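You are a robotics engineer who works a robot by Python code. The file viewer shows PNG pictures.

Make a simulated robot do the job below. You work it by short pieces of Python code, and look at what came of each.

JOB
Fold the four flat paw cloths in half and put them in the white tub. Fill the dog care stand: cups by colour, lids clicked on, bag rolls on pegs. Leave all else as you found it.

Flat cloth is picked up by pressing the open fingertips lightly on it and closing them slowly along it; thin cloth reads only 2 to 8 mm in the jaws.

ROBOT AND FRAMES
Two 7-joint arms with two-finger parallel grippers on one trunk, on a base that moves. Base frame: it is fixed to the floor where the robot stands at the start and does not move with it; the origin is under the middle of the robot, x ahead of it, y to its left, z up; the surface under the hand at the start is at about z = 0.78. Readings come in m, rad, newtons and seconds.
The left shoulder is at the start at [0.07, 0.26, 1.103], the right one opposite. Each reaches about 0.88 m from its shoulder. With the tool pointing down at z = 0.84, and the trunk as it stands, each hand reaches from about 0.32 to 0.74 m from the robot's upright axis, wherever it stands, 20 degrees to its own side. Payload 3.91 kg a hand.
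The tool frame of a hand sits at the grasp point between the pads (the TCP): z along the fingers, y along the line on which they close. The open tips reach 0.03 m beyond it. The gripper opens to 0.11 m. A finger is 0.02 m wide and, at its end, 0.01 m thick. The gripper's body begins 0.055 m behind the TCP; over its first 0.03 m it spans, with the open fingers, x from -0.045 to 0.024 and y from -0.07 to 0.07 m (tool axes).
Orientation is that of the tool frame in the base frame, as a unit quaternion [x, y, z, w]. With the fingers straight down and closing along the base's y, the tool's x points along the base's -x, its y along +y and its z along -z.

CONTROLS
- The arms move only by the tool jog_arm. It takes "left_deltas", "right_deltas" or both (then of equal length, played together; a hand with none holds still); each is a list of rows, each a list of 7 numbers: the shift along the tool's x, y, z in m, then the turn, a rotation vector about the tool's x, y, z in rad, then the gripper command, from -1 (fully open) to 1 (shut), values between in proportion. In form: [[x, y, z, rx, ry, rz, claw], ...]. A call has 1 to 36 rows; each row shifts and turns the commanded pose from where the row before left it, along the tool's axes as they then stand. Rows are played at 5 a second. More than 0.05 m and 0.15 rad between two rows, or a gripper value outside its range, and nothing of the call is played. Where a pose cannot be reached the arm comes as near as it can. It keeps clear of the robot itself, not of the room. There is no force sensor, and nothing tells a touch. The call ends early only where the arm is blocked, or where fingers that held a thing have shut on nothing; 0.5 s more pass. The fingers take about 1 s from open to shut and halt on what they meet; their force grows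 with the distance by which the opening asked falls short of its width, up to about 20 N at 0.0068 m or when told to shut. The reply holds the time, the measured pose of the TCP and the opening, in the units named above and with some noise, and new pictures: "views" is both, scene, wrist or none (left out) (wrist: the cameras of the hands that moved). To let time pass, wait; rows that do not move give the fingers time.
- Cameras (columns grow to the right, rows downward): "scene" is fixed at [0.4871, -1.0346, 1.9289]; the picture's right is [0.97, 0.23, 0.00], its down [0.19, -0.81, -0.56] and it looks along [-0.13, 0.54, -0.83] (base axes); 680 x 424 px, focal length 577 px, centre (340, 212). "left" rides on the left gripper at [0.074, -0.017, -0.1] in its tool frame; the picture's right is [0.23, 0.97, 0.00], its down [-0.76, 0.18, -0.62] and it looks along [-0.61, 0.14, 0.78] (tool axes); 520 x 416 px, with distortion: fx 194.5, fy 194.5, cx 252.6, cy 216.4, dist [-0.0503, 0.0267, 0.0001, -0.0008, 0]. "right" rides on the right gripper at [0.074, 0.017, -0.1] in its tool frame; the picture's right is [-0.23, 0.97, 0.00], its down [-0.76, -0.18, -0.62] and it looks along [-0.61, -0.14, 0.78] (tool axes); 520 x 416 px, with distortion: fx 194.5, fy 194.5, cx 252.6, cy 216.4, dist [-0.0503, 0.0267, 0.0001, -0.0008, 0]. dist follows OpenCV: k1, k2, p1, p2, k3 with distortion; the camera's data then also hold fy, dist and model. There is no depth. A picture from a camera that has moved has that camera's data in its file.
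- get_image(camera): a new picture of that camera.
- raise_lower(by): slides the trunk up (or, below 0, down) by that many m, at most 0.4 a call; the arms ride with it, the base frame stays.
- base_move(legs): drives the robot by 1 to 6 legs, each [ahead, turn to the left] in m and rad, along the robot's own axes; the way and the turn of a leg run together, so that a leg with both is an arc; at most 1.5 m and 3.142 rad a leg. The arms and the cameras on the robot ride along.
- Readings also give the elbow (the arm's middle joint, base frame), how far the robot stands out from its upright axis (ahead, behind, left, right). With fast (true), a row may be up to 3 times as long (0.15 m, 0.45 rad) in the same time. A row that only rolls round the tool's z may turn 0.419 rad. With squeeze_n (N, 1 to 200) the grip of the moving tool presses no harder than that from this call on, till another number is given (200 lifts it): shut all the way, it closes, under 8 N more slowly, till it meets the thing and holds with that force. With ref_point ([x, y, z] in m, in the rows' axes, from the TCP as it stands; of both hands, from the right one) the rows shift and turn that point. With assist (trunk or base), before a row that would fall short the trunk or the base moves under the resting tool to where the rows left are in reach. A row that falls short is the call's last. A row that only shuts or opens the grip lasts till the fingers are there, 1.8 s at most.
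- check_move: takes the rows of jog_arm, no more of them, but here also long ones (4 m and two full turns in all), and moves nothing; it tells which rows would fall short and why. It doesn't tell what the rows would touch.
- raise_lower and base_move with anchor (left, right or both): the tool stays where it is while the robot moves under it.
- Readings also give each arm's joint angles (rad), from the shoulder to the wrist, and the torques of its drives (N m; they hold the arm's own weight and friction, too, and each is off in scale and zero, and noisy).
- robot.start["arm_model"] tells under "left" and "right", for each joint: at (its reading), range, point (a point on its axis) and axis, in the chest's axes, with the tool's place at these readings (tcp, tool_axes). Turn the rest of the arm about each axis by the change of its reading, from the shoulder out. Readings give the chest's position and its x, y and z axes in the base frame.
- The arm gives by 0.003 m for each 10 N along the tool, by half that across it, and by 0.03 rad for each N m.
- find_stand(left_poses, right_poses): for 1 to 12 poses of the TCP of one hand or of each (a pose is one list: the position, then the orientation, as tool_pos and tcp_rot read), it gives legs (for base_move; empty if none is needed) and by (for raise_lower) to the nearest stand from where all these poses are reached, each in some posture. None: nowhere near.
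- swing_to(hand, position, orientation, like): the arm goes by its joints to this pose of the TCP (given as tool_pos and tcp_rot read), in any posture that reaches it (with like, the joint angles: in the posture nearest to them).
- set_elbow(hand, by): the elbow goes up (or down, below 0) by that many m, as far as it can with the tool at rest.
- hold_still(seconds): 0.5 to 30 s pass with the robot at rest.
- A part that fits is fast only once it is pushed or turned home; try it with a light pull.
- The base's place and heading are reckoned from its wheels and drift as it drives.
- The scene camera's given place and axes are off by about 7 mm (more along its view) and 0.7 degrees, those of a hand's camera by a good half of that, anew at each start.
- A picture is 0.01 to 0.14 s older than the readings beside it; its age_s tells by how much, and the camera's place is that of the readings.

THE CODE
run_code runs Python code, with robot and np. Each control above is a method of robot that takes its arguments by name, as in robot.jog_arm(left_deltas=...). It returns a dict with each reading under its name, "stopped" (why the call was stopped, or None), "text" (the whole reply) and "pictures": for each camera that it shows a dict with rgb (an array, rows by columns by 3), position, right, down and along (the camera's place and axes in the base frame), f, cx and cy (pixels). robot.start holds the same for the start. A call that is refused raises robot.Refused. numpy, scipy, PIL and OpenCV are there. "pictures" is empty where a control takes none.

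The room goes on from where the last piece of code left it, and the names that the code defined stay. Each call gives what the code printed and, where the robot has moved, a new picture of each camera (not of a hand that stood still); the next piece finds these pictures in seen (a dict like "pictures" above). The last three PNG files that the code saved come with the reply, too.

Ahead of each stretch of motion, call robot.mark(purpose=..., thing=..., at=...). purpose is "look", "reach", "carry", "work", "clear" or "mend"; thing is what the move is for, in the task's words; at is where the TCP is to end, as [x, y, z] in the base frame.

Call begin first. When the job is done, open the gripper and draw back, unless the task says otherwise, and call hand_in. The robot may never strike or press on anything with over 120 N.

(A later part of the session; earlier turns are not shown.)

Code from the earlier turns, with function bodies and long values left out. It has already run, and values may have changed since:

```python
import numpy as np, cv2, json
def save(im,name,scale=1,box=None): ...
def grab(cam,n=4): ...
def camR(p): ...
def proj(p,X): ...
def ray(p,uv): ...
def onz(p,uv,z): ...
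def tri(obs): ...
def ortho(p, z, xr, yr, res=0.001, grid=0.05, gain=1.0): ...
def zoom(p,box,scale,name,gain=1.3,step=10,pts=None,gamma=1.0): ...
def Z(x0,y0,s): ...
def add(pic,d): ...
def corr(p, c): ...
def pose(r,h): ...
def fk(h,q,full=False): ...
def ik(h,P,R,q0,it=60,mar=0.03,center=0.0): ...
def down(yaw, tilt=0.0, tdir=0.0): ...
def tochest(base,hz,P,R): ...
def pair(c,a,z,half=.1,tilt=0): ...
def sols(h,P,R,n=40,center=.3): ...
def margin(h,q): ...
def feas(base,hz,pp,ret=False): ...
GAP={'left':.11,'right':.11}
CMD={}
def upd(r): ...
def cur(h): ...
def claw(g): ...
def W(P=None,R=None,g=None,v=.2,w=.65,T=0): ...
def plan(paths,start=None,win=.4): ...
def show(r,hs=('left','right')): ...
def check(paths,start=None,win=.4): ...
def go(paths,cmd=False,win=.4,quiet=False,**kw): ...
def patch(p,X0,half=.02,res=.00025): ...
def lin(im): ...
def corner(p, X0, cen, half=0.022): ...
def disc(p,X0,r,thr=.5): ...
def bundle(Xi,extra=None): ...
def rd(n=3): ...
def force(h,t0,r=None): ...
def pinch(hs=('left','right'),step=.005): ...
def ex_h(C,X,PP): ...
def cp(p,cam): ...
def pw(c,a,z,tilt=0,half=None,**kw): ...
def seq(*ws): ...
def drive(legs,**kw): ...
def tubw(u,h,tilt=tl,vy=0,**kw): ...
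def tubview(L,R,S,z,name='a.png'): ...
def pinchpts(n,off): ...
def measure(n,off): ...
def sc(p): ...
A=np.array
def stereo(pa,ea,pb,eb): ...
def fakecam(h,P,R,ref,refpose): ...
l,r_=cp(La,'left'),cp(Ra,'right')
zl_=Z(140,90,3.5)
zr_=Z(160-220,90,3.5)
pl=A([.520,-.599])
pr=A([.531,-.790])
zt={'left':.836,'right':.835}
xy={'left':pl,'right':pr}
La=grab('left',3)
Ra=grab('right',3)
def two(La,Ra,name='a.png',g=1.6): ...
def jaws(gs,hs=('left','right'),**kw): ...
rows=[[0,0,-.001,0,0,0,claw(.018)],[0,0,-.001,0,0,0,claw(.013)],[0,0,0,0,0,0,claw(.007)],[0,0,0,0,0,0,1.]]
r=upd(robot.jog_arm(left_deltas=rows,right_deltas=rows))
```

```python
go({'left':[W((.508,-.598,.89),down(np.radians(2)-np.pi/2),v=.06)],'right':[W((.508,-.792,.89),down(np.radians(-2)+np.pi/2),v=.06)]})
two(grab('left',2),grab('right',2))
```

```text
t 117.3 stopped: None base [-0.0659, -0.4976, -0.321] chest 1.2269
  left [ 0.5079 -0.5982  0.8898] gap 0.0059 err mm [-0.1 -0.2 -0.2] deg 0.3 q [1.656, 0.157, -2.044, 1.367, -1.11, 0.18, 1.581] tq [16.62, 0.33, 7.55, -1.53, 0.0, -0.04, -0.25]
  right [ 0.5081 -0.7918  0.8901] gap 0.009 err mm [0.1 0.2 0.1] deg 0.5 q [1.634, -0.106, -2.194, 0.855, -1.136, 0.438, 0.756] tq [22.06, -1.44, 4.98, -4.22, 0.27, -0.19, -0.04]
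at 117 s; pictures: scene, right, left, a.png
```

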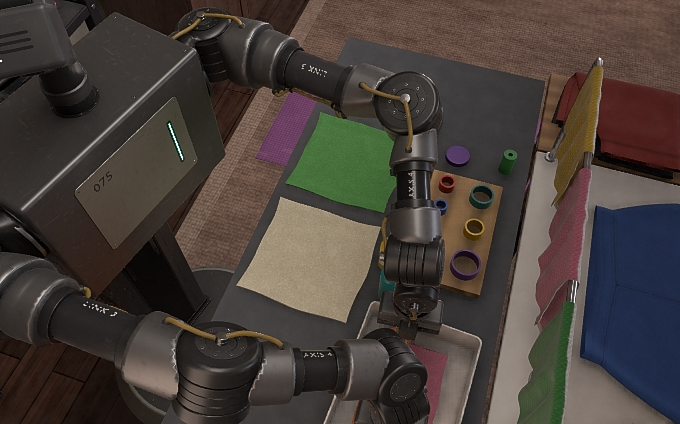

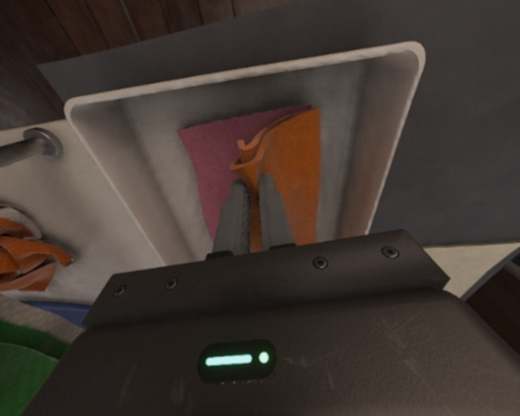

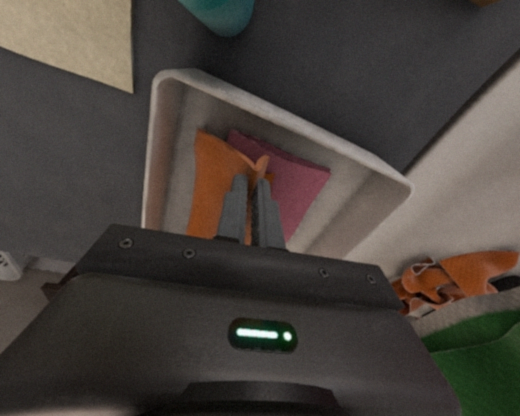

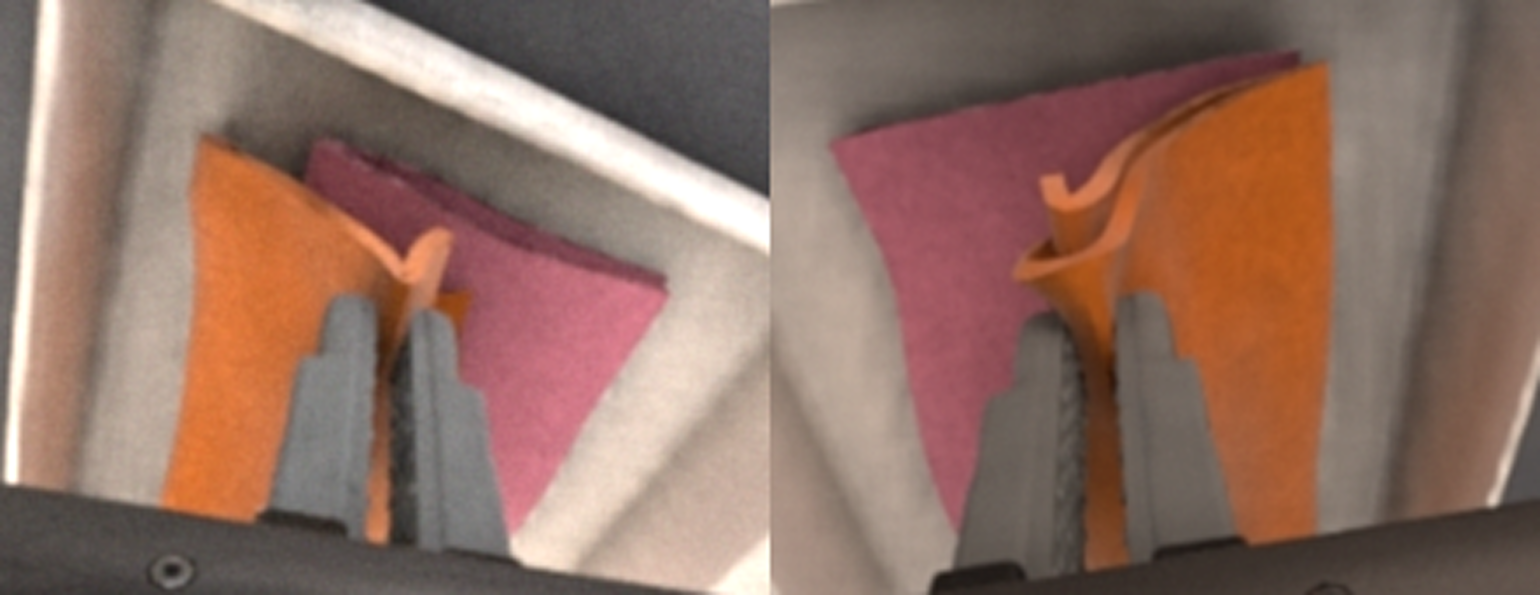

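```python
La=grab('left',1); l=cp(La,'left')
print('low corner',onz(l,zl_(470,295),.80),onz(l,zl_(470,295),.81),'fold left',onz(l,zl_(205,135),.797),'pink',onz(l,[zl_(322,140),zl_(667,290)],.795))
go({'left':[W((.462,-.600,.912),down(np.radians(-2)-np.pi/2),v=.06)],'right':[W((.50,-.792,.893),v=.06)]})
La=grab('left',4);Ra=grab('right',2); two(La,Ra); zoom(La,(190,90,350,250),6,'b.png',gain=1.6)
```

```text
low corner [[ 0.53860827 -0.60740489  0.8       ]] [[ 0.53619455 -0.60294135  0.81      ]] fold left [[ 0.45295436 -0.58140046  0.797     ]] pink [[ 0.48451419 -0.57509594  0.795     ]
 [ 0.60067935 -0.59122713  0.795     ]]
t 119.1 stopped: None base [-0.0659, -0.4976, -0.321] chest 1.2271
  left [ 0.4625 -0.5993  0.9118] gap 0.0059 err mm [ 0.5  0.7 -0.2] deg 0.2 q [1.707, 0.182, -2.009, 1.583, -1.129, 0.134, 1.684] tq [15.11, 1.15, 7.84, -1.49, -0.23, 0.19, -0.3]
  right [ 0.5001 -0.7917  0.8931] gap 0.009 err mm [0.1 0.3 0.1] deg 0.0 q [1.646, -0.073, -2.162, 0.93, -1.143, 0.4, 0.784] tq [22.66, -0.32, 4.71, -4.43, 0.08, -0.33, -0.02]
at 119 s; pictures: scene, right, left, a.png, b.png
```

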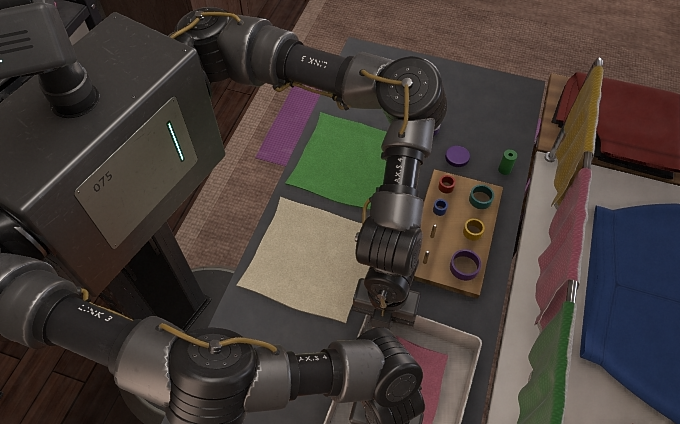

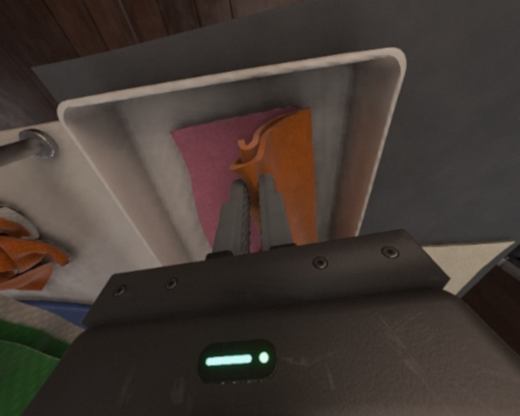

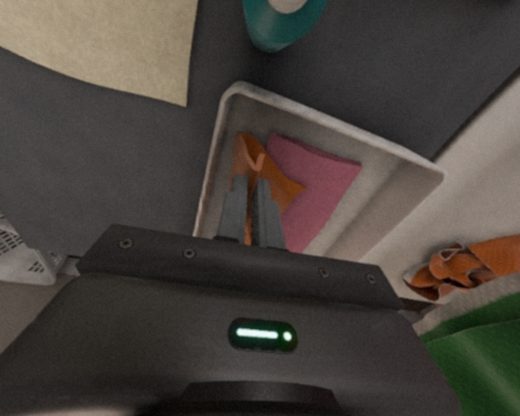

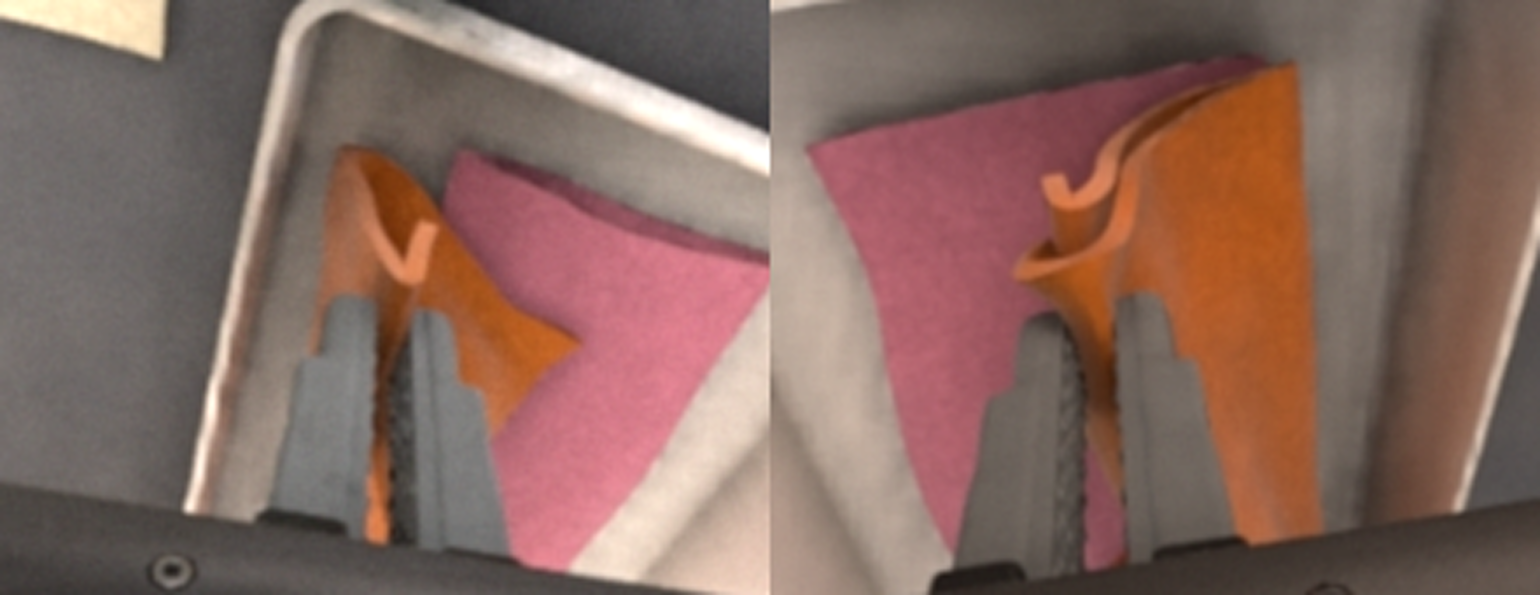

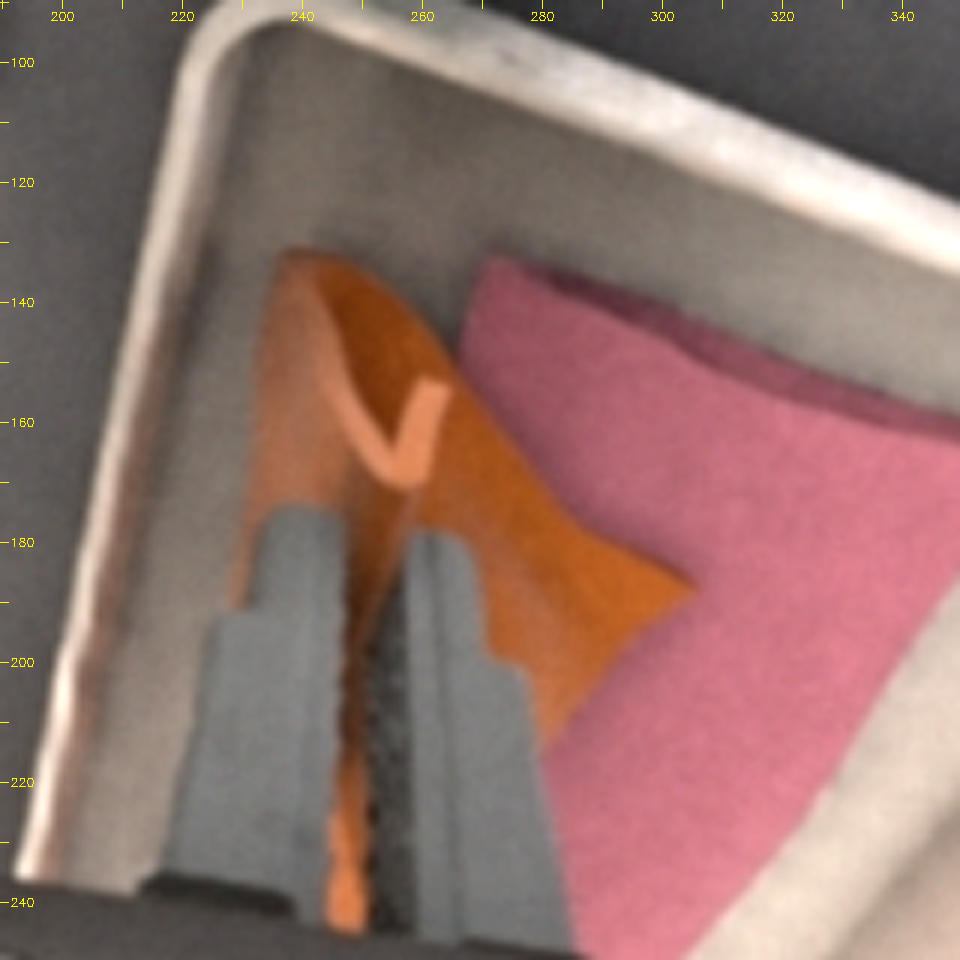

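```python
l,r_=cp(La,'left'),cp(Ra,'right')
print('low corner',onz(l,(305.5,187.5),.80),'edge',onz(l,[(285,176),(268,153),(255,137)],.797).round(3),'fold',onz(l,(238,132),.797),'free edge',onz(l,[(292,200),(281,214)],.803).round(3))
print('rim',onz(r_,[(402,52),(62,104),(230,77)],.846).round(3),onz(l,[(236,85),(440,172)],.846).round(3))
print('right fold corner',onz(r_,(310,109),.80),'pink',onz(r_,[(171,132),(298,107)],.796).round(3))
```

```text
low corner [[ 0.54142996 -0.63134838  0.8       ]] edge [[ 0.512 -0.622  0.797]
 [ 0.484 -0.598  0.797]
 [ 0.466 -0.583  0.797]] fold [[ 0.44634034 -0.58140436  0.797     ]] free edge [[ 0.529 -0.651  0.803]
 [ 0.522 -0.677  0.803]]
rim [[ 0.393 -0.846  0.846]
 [ 0.608 -0.877  0.846]
 [ 0.495 -0.862  0.846]] [[ 0.441 -0.535  0.846]
 [ 0.645 -0.565  0.846]]
right fold corner [[ 0.43784996 -0.81983672  0.8       ]] pink [[ 0.57  -0.834  0.796]
 [ 0.447 -0.823  0.796]]
at 119 s; pictures: none, as the robot has not moved
```

```python
Rl=lambda a:down(np.radians(a)-np.pi/2); Rr=lambda a:down(np.radians(a)+np.pi/2)
pth={'left':[W((.49,-.625,.89),Rl(-12),v=.06),W((.516,-.643,.856),Rl(-22),v=.05),W((.506,-.640,.837),v=.03)],'right':[W((.505,-.806,.895),Rr(-6),v=.06),W((.508,-.814,.893),v=.06),W()]}
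r=check(pth)
if 'every row' in r['text']:
    go(pth); La=grab('left',3);Ra=grab('right',2); two(La,Ra); zoom(La,(190,90,350,250),6,'b.png',gain=1.8)
```

```text
14 rows: every row is in reach
t 122.8 stopped: None base [-0.0659, -0.4976, -0.321] chest 1.2271
  left [ 0.5058 -0.6413  0.8384] gap 0.0059 err mm [-0.2 -1.3  1.4] deg 0.1 q [1.58, -0.009, -2.168, 1.152, -0.995, 0.244, 1.166] tq [15.36, 1.17, 5.63, -1.51, -0.22, -0.07, -0.19]
  right [ 0.5084 -0.8141  0.8928] gap 0.009 err mm [ 0.4 -0.1 -0.2] deg 0.6 q [1.635, -0.068, -2.183, 0.857, -1.147, 0.421, 0.778] tq [22.5, -1.36, 4.25, -4.7, 0.28, -0.1, -0.01]
at 123 s; pictures: scene, right, left, a.png, b.png
```

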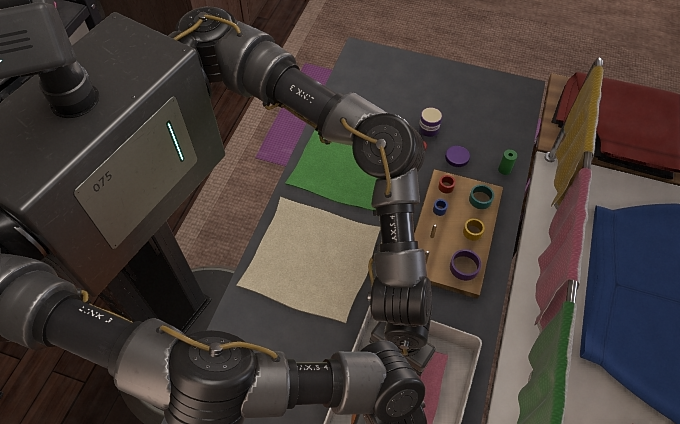

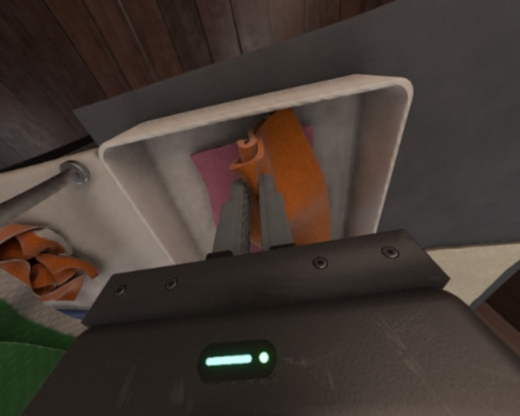

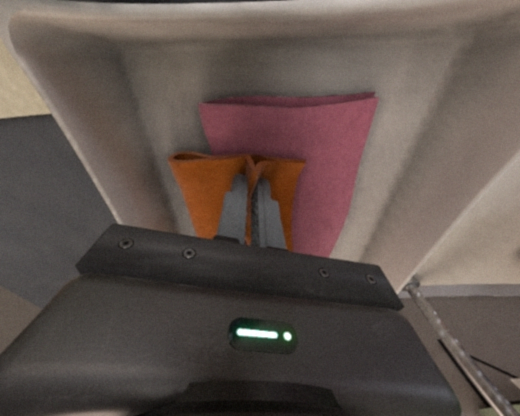

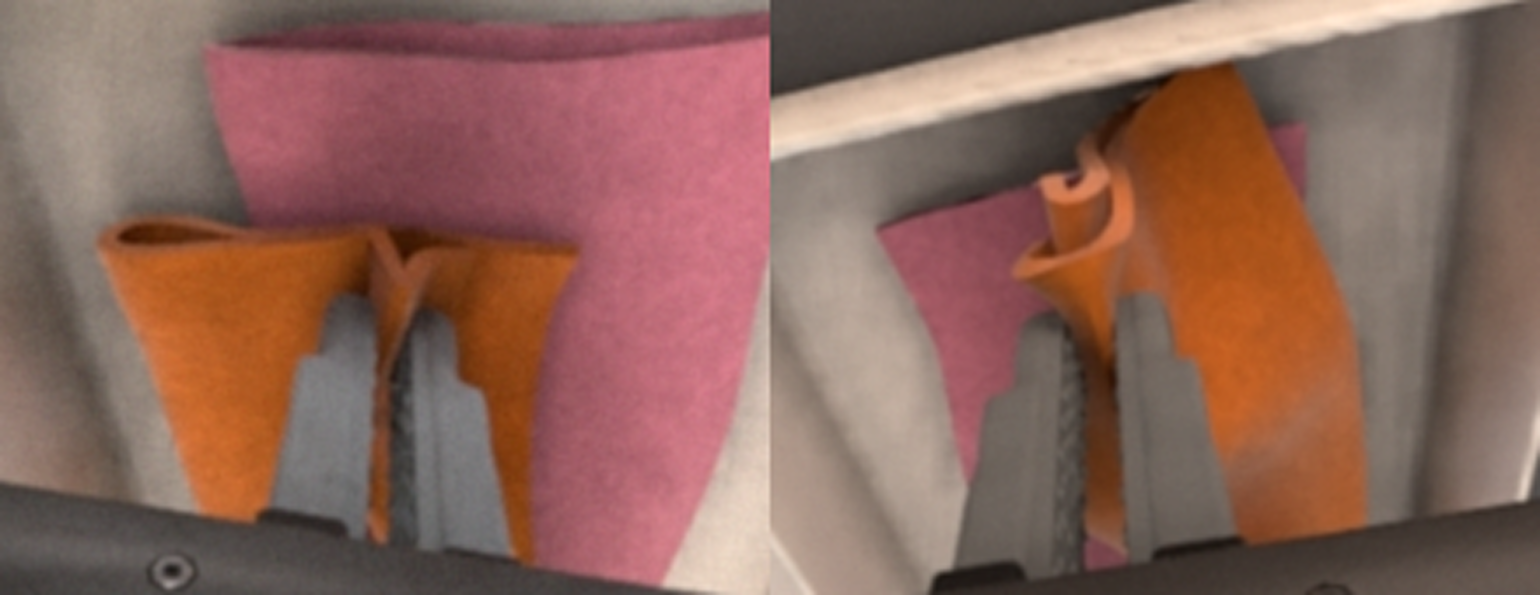

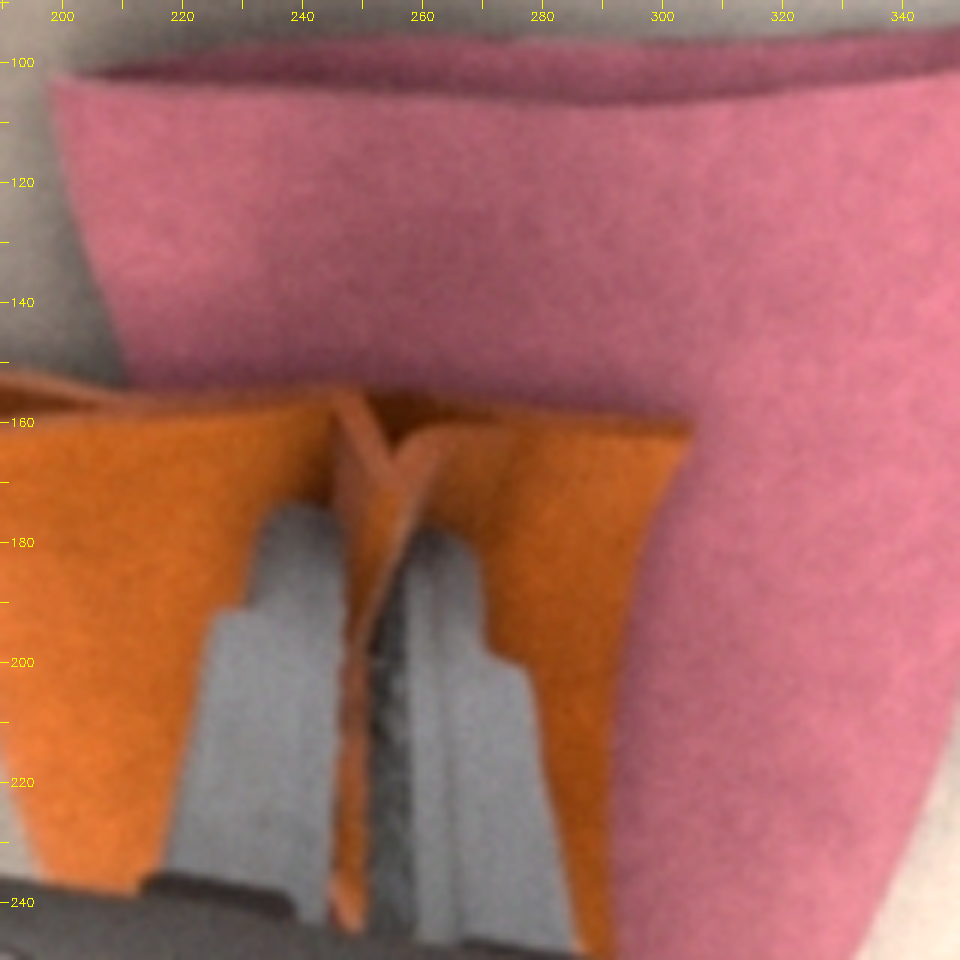

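```python
r=jaws([.014,.024,.035,.046],('left',))
La=grab('left',3); zoom(La,(160,90,350,250),6,'b.png',gain=1.8)
```

```text
t 125.6 stopped: None base [-0.0659, -0.4976, -0.321] chest 1.2271
  left [ 0.5061 -0.6396  0.8383] gap 0.0459 err mm [0.1 0.4 1.3] deg 0.3 q [1.58, -0.003, -2.164, 1.159, -0.997, 0.239, 1.169] tq [16.2, 0.1, 6.35, -1.45, 0.14, 0.0, -0.24]
at 126 s; pictures: scene, left, b.png
```

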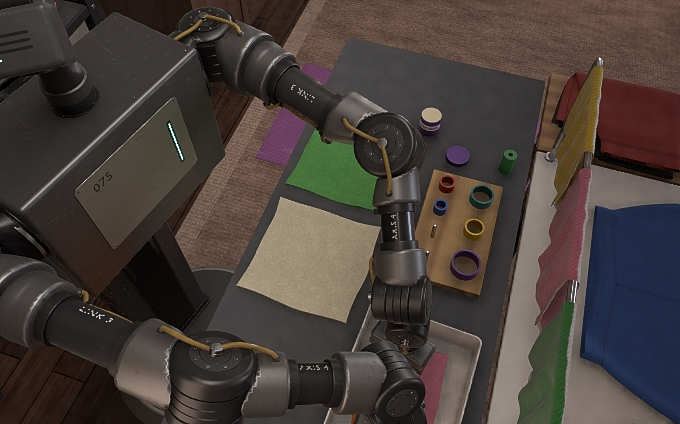

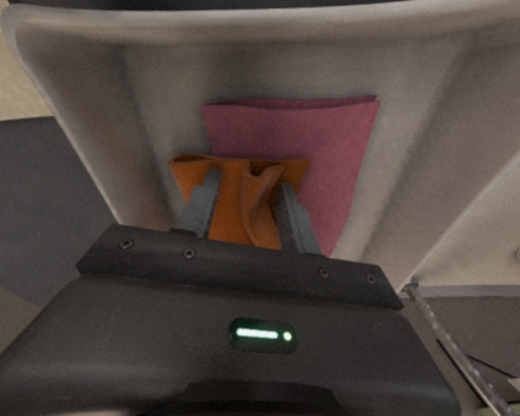

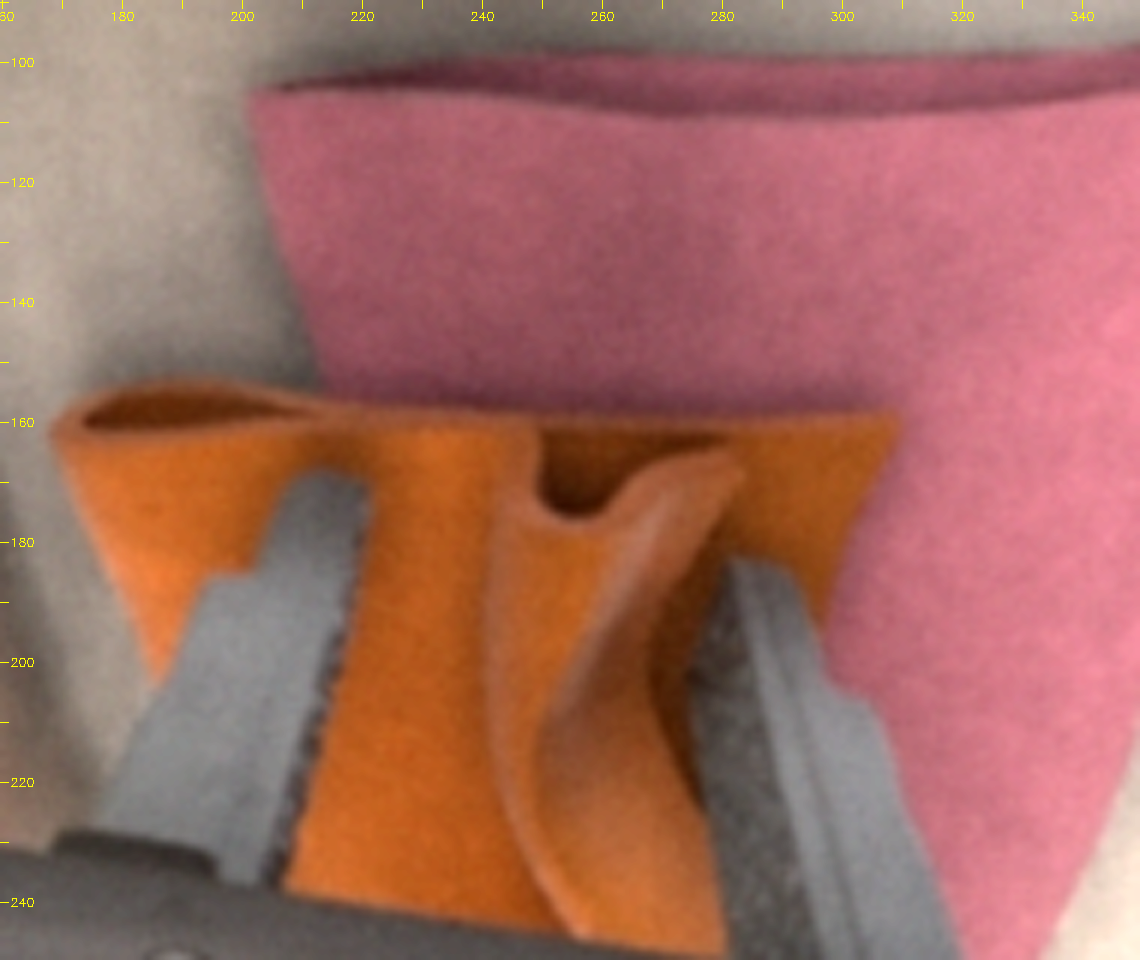

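```python
go({'left':[W((.506,-.640,.832),v=.03)]},cmd=True,win=.2)
if cur('left')[0][2]-.832<.003:
    r=jaws([.04,.033,.026],('left',))
La=grab('left',3); zoom(La,(160,90,350,250),6,'b.png',gain=1.8)
```

```text
t 126.5 stopped: None base [-0.0659, -0.4976, -0.321] chest 1.2271
  left [ 0.5061 -0.6401  0.8328] gap 0.0459 err mm [ 0.1 -0.1  0.8] deg 0.1 q [1.567, -0.009, -2.169, 1.145, -0.991, 0.239, 1.162] tq [16.54, 1.26, 6.9, -1.88, -0.08, -0.19, -0.19]
t 128.3 stopped: None base [-0.0659, -0.4976, -0.321] chest 1.2271
  left [ 0.5064 -0.6396  0.833 ] gap 0.0264 err mm [0.4 0.4 1. ] deg 0.3 q [1.569, -0.007, -2.168, 1.147, -0.993, 0.237, 1.164] tq [16.1, 1.07, 6.52, -1.38, 0.04, -0.04, -0.22]
at 128 s; pictures: scene, left, b.png
```

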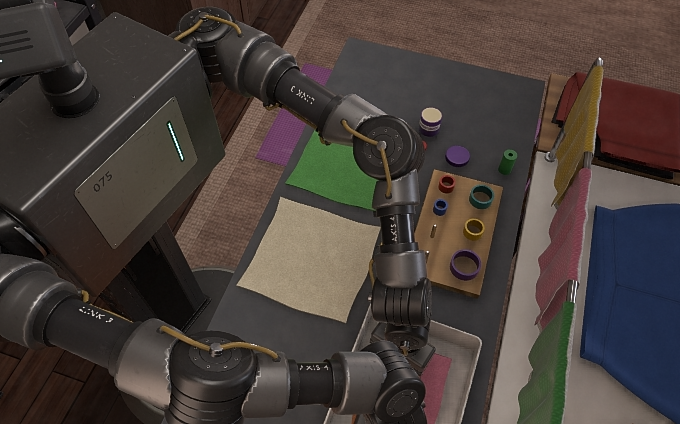

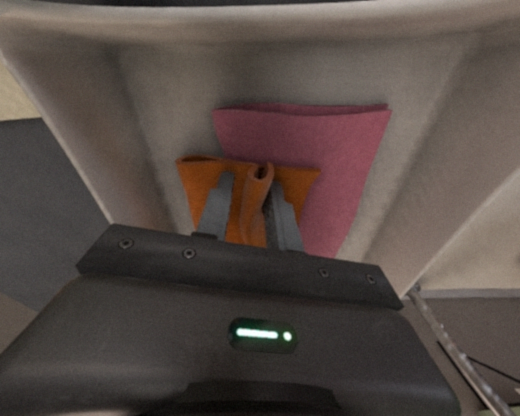

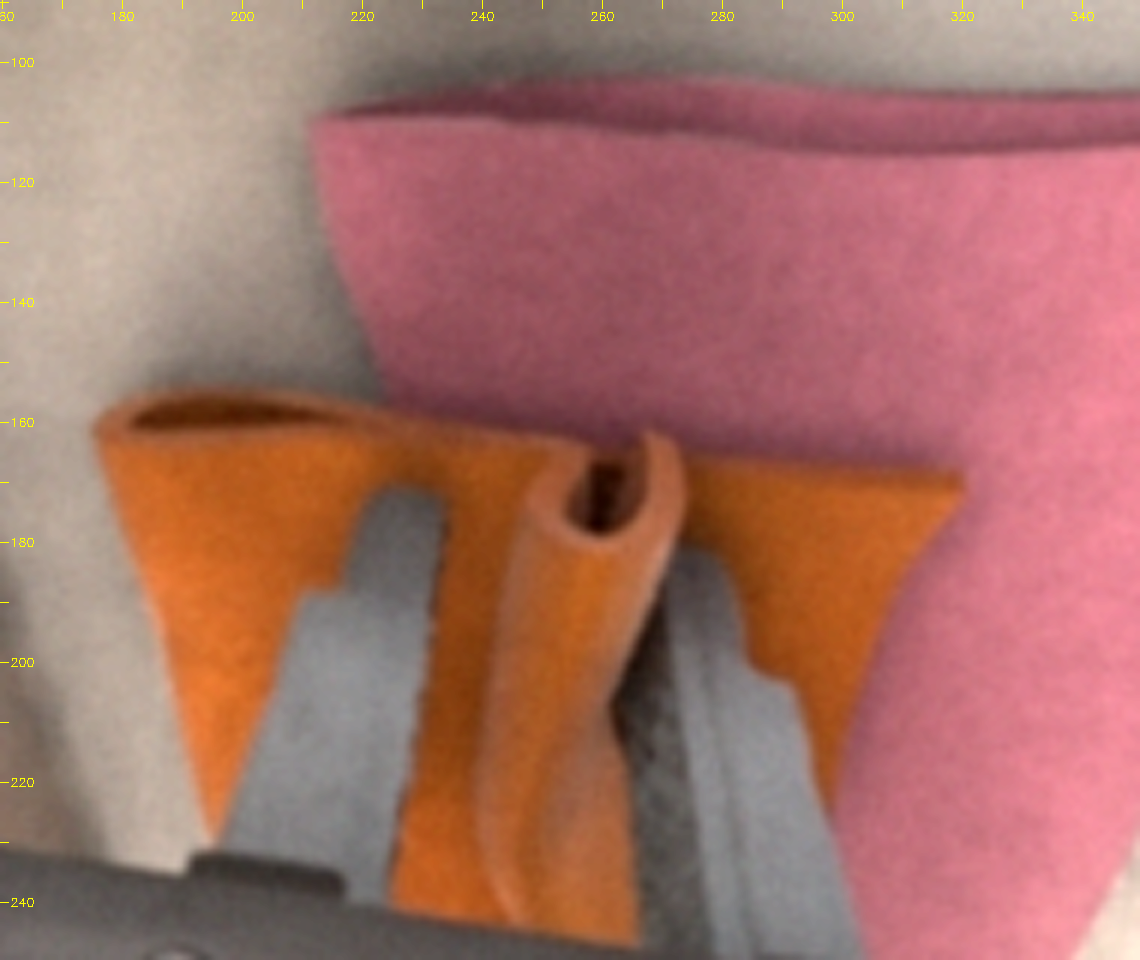

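```python
l=cp(La,'left'); P,R=cur('left'); a_=np.radians(-22); u_=A([np.cos(a_),np.sin(a_),0]); v_=A([-np.sin(a_),np.cos(a_),0])
def loc(p): return np.c_[(p-P)@u_,(p-P)@v_,p[:,2]].round(4)
for z in(.80,.805,.812):
    print(z,'lower edge',loc(onz(l,[(320.5,170),(311,185),(303,205),(297,228)],z)).tolist())
print('fold',loc(onz(l,[(175,161),(195,228)],.803)).tolist(),'pink fold',loc(onz(l,[(211,110),(224,157)],.797)).tolist(),'top base',loc(onz(l,[(256,163),(269,162)],.805)).tolist())
print(proj(l,P+A([0,0,-.03])+.013*u_+.01*v_),proj(l,P+A([0,0,-.03])-.013*u_+.01*v_))
```

```text
0.8 lower edge [[0.0512, 0.0271, 0.8], [0.0494, 0.0131, 0.8], [0.0507, -0.007, 0.8], [0.0556, -0.0336, 0.8]]
0.805 lower edge [[0.0489, 0.029, 0.805], [0.0471, 0.0155, 0.805], [0.0484, -0.004, 0.805], [0.053, -0.0296, 0.805]]
0.812 lower edge [[0.0456, 0.0315, 0.812], [0.0439, 0.0187, 0.812], [0.0451, 0.0003, 0.812], [0.0495, -0.024, 0.812]]
fold [[-0.0573, 0.0101, 0.803], [-0.0394, -0.0534, 0.803]] pink fold [[-0.0359, 0.0487, 0.797], [-0.023, 0.0188, 0.797]] top base [[0.0008, 0.023, 0.805], [0.0097, 0.0259, 0.805]]
[[267.16810655 180.70880775]] [[234.36544422 173.66938797]]
at 128 s; pictures: none, as the robot has not moved
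```

```python
Ra=grab('right',4); r_=cp(Ra,'right'); zoom(Ra,(170,70,360,260),5,'a.png',gain=2.)
save(ortho(r_,.80,(0.38,0.68),(-0.9,-0.6),res=.0004,gain=2.),'b.png')
save(ortho(l,.803,(0.38,0.68),(-0.8,-0.5),res=.0004,gain=1.7),'c.png')
```

```text
at 128 s; pictures: a.png, b.png, c.png
```

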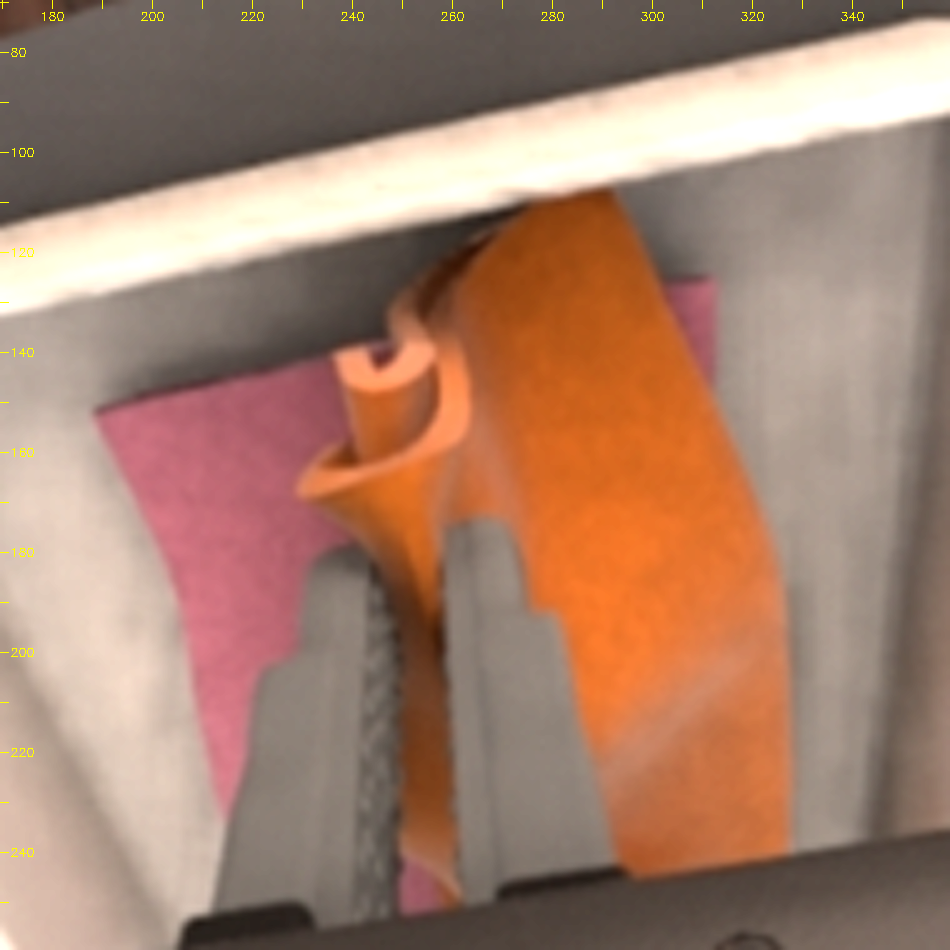

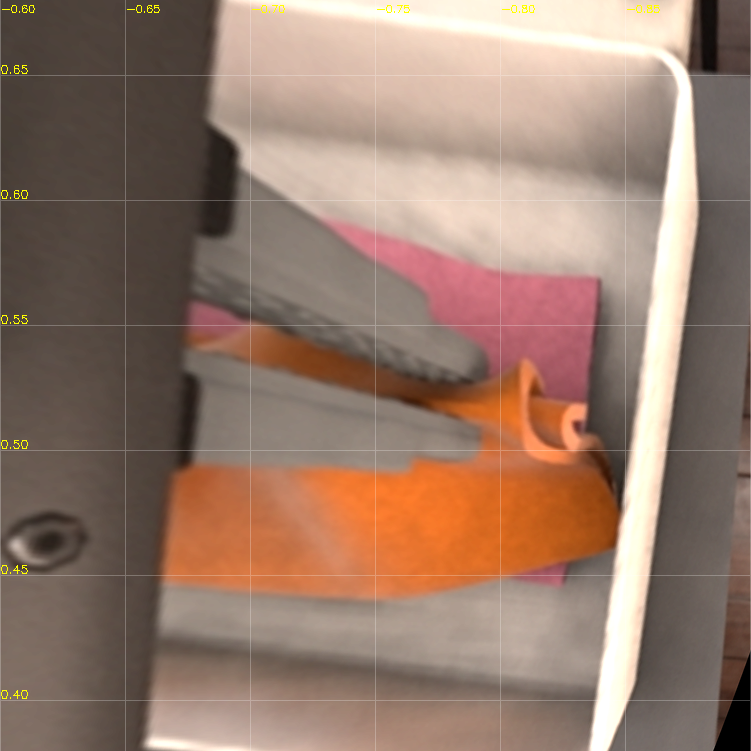

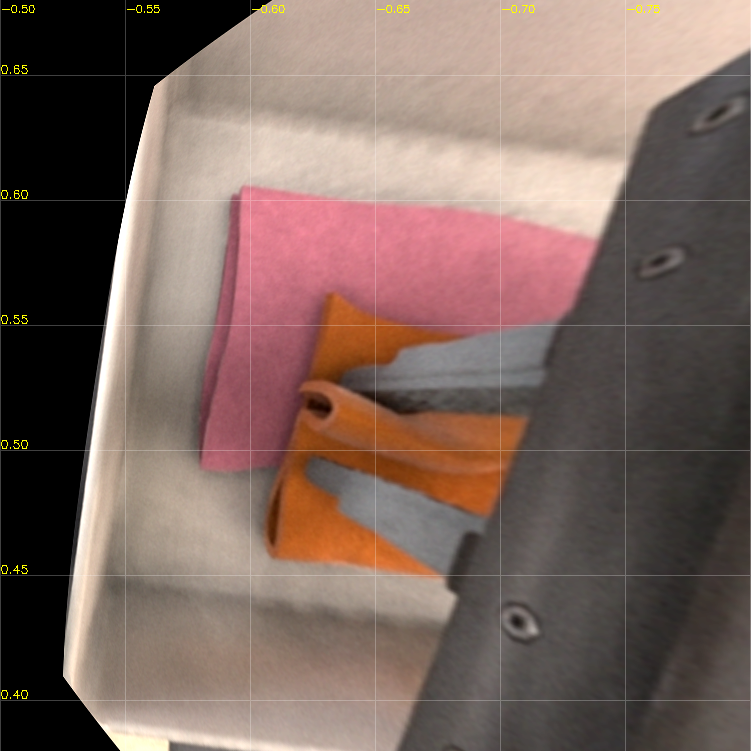

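```python
Rlt=lambda a,t:down(np.radians(a)-np.pi/2,np.radians(t),np.radians(a))
p1={'left':[W((.511,-.642,.833),Rlt(-22,-8),v=.05),W((.511,-.642,.830))],'right':[W((.52,-.807,.855),Rr(-6),v=.06),W((.516,-.806,.828),v=.04)]}
p2={'left':[W((.516,-.600,.830),Rlt(-14,-8),v=.03)]}
r=check({h:p1[h]+(p2[h] if h in p2 else [W()]) for h in p1},CMD)
if 'every row' in r['text']:
    go(p1,cmd=True); La=grab('left',1);Ra=grab('right',1); two(La,Ra,'a.png',1.8)
```

```text
16 rows: every row is in reach
t 131.2 stopped: None base [-0.0659, -0.4976, -0.321] chest 1.2272
  left [ 0.5112 -0.6423  0.8312] gap 0.0264 err mm [ 0.2 -0.3  1.2] deg 0.1 q [1.531, -0.117, -2.251, 0.859, -1.058, 0.522, 1.014] tq [16.48, -0.08, 4.66, -2.65, -0.06, 0.14, -0.29]
  right [ 0.5165 -0.8064  0.8327] gap 0.0093 err mm [ 0.5 -0.4  4.7] deg 0.6 q [1.496, -0.155, -2.272, 0.634, -1.072, 0.464, 0.723] tq [17.28, -0.75, 1.83, -3.86, 0.4, -0.67, -0.07]
at 131 s; pictures: scene, right, left, a.png
```

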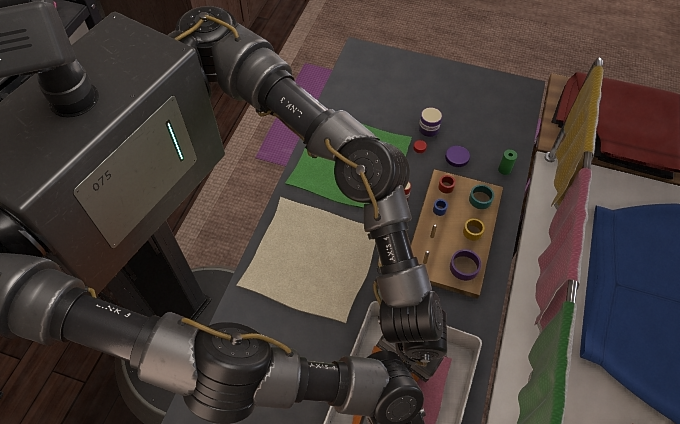

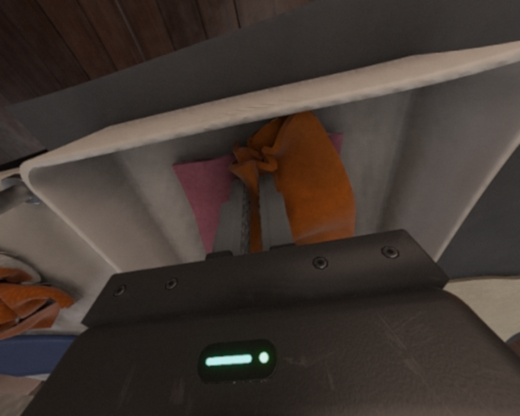

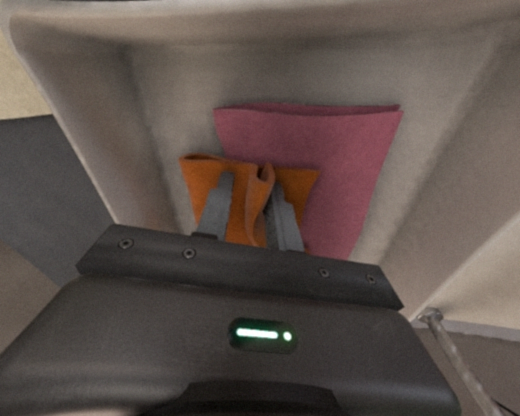

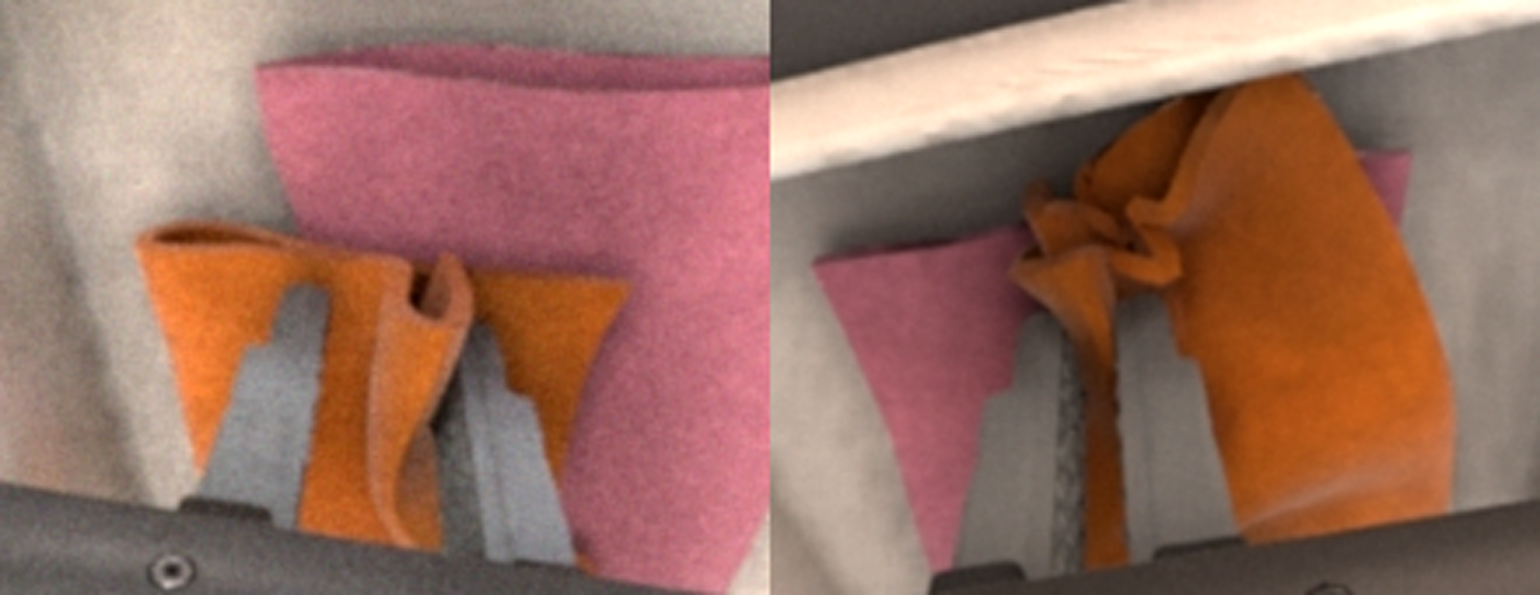

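```python
go({'left':[W((.511,-.642,.829)),W((.516,-.602,.829),Rlt(-14,-8),v=.03)]},cmd=True)
La=grab('left',2);Ra=grab('right',2); two(La,Ra,'a.png',1.8)
```

```text
t 133.2 stopped: None base [-0.0659, -0.4976, -0.321] chest 1.2271
  left [ 0.5164 -0.6029  0.8301] gap 0.0264 err mm [ 0.4 -0.9  1.1] deg 0.2 q [1.534, 0.026, -2.161, 1.014, -1.075, 0.403, 1.131] tq [16.48, 0.74, 5.98, -1.62, -0.07, 0.16, -0.25]
at 133 s; pictures: scene, left, a.png
```

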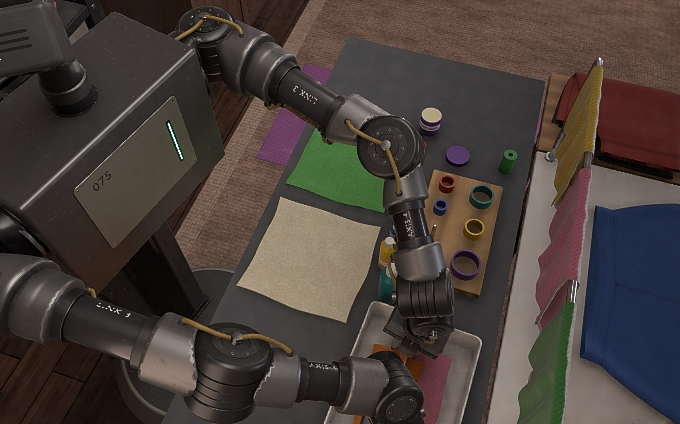

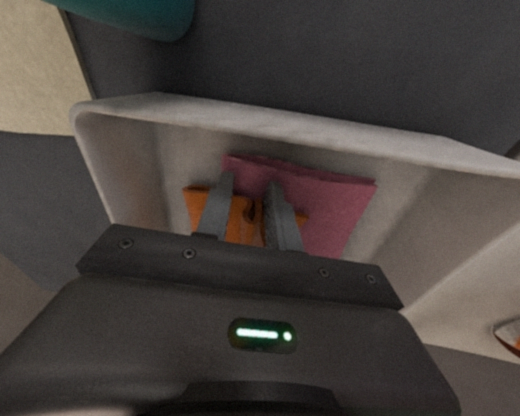

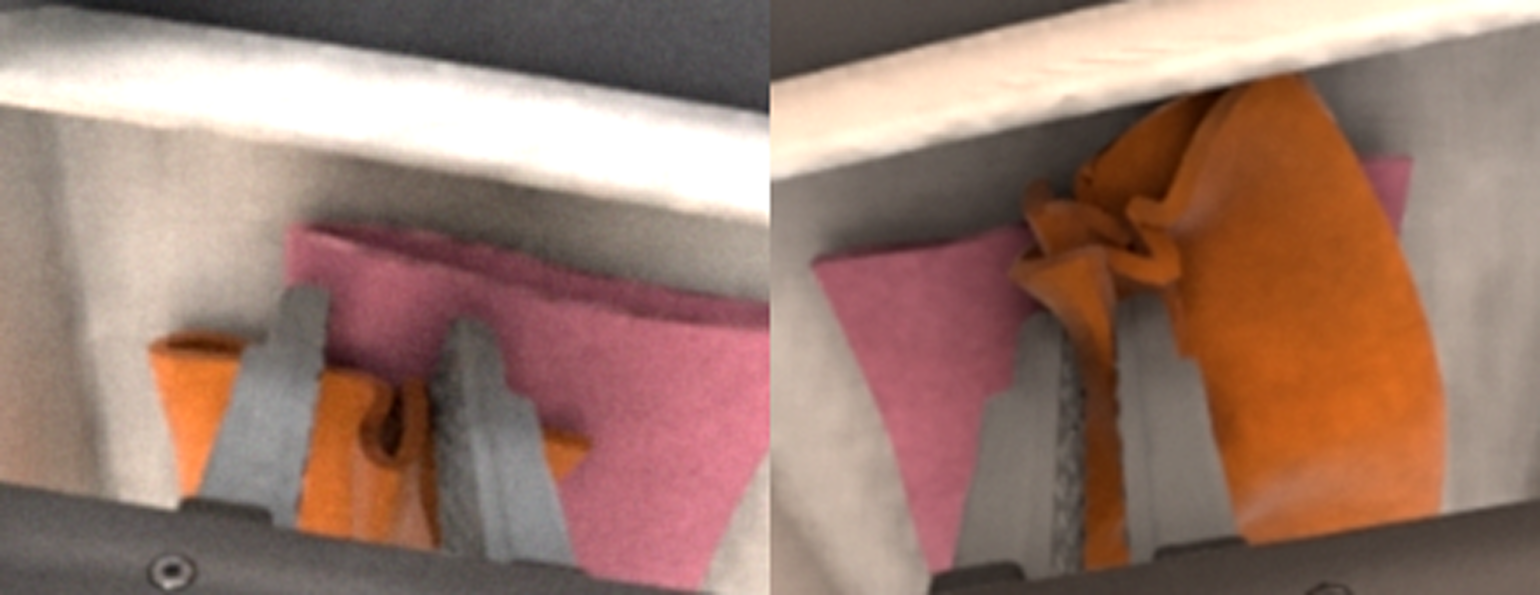

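```python
pth={'left':[W((.514,-.603,.865),Rlt(-14,-3),.038,v=.07),W((.509,-.64,.868),Rl(-15),v=.07)],'right':[W((.512,-.81,.868),v=.07),W((.508,-.814,.89),v=.07)]}
go(pth,cmd=True)
La=grab('left',3);Ra=grab('right',2); two(La,Ra,'a.png',1.8)
l=cp(La,'left'); save(ortho(l,.815,(0.42,0.62),(-0.76,-0.56),res=.00025,grid=.02,gain=1.7),'c.png')
```

```text
t 136.0 stopped: None base [-0.0659, -0.4976, -0.321] chest 1.2271
  left [ 0.5087 -0.6397  0.8689] gap 0.0372 err mm [-0.3  0.3  0.9] deg 0.3 q [1.607, 0.028, -2.072, 1.182, -1.091, 0.225, 1.264] tq [16.59, 1.52, 7.46, -1.32, 0.01, -0.08, -0.16]
  right [ 0.5089 -0.8145  0.8901] gap 0.0087 err mm [ 0.9 -0.5  0.1] deg 0.3 q [1.623, -0.063, -2.161, 0.845, -1.162, 0.403, 0.757] tq [22.86, -1.09, 4.87, -4.0, 0.2, -0.18, -0.04]
at 136 s; pictures: scene, right, left, a.png, c.png
```

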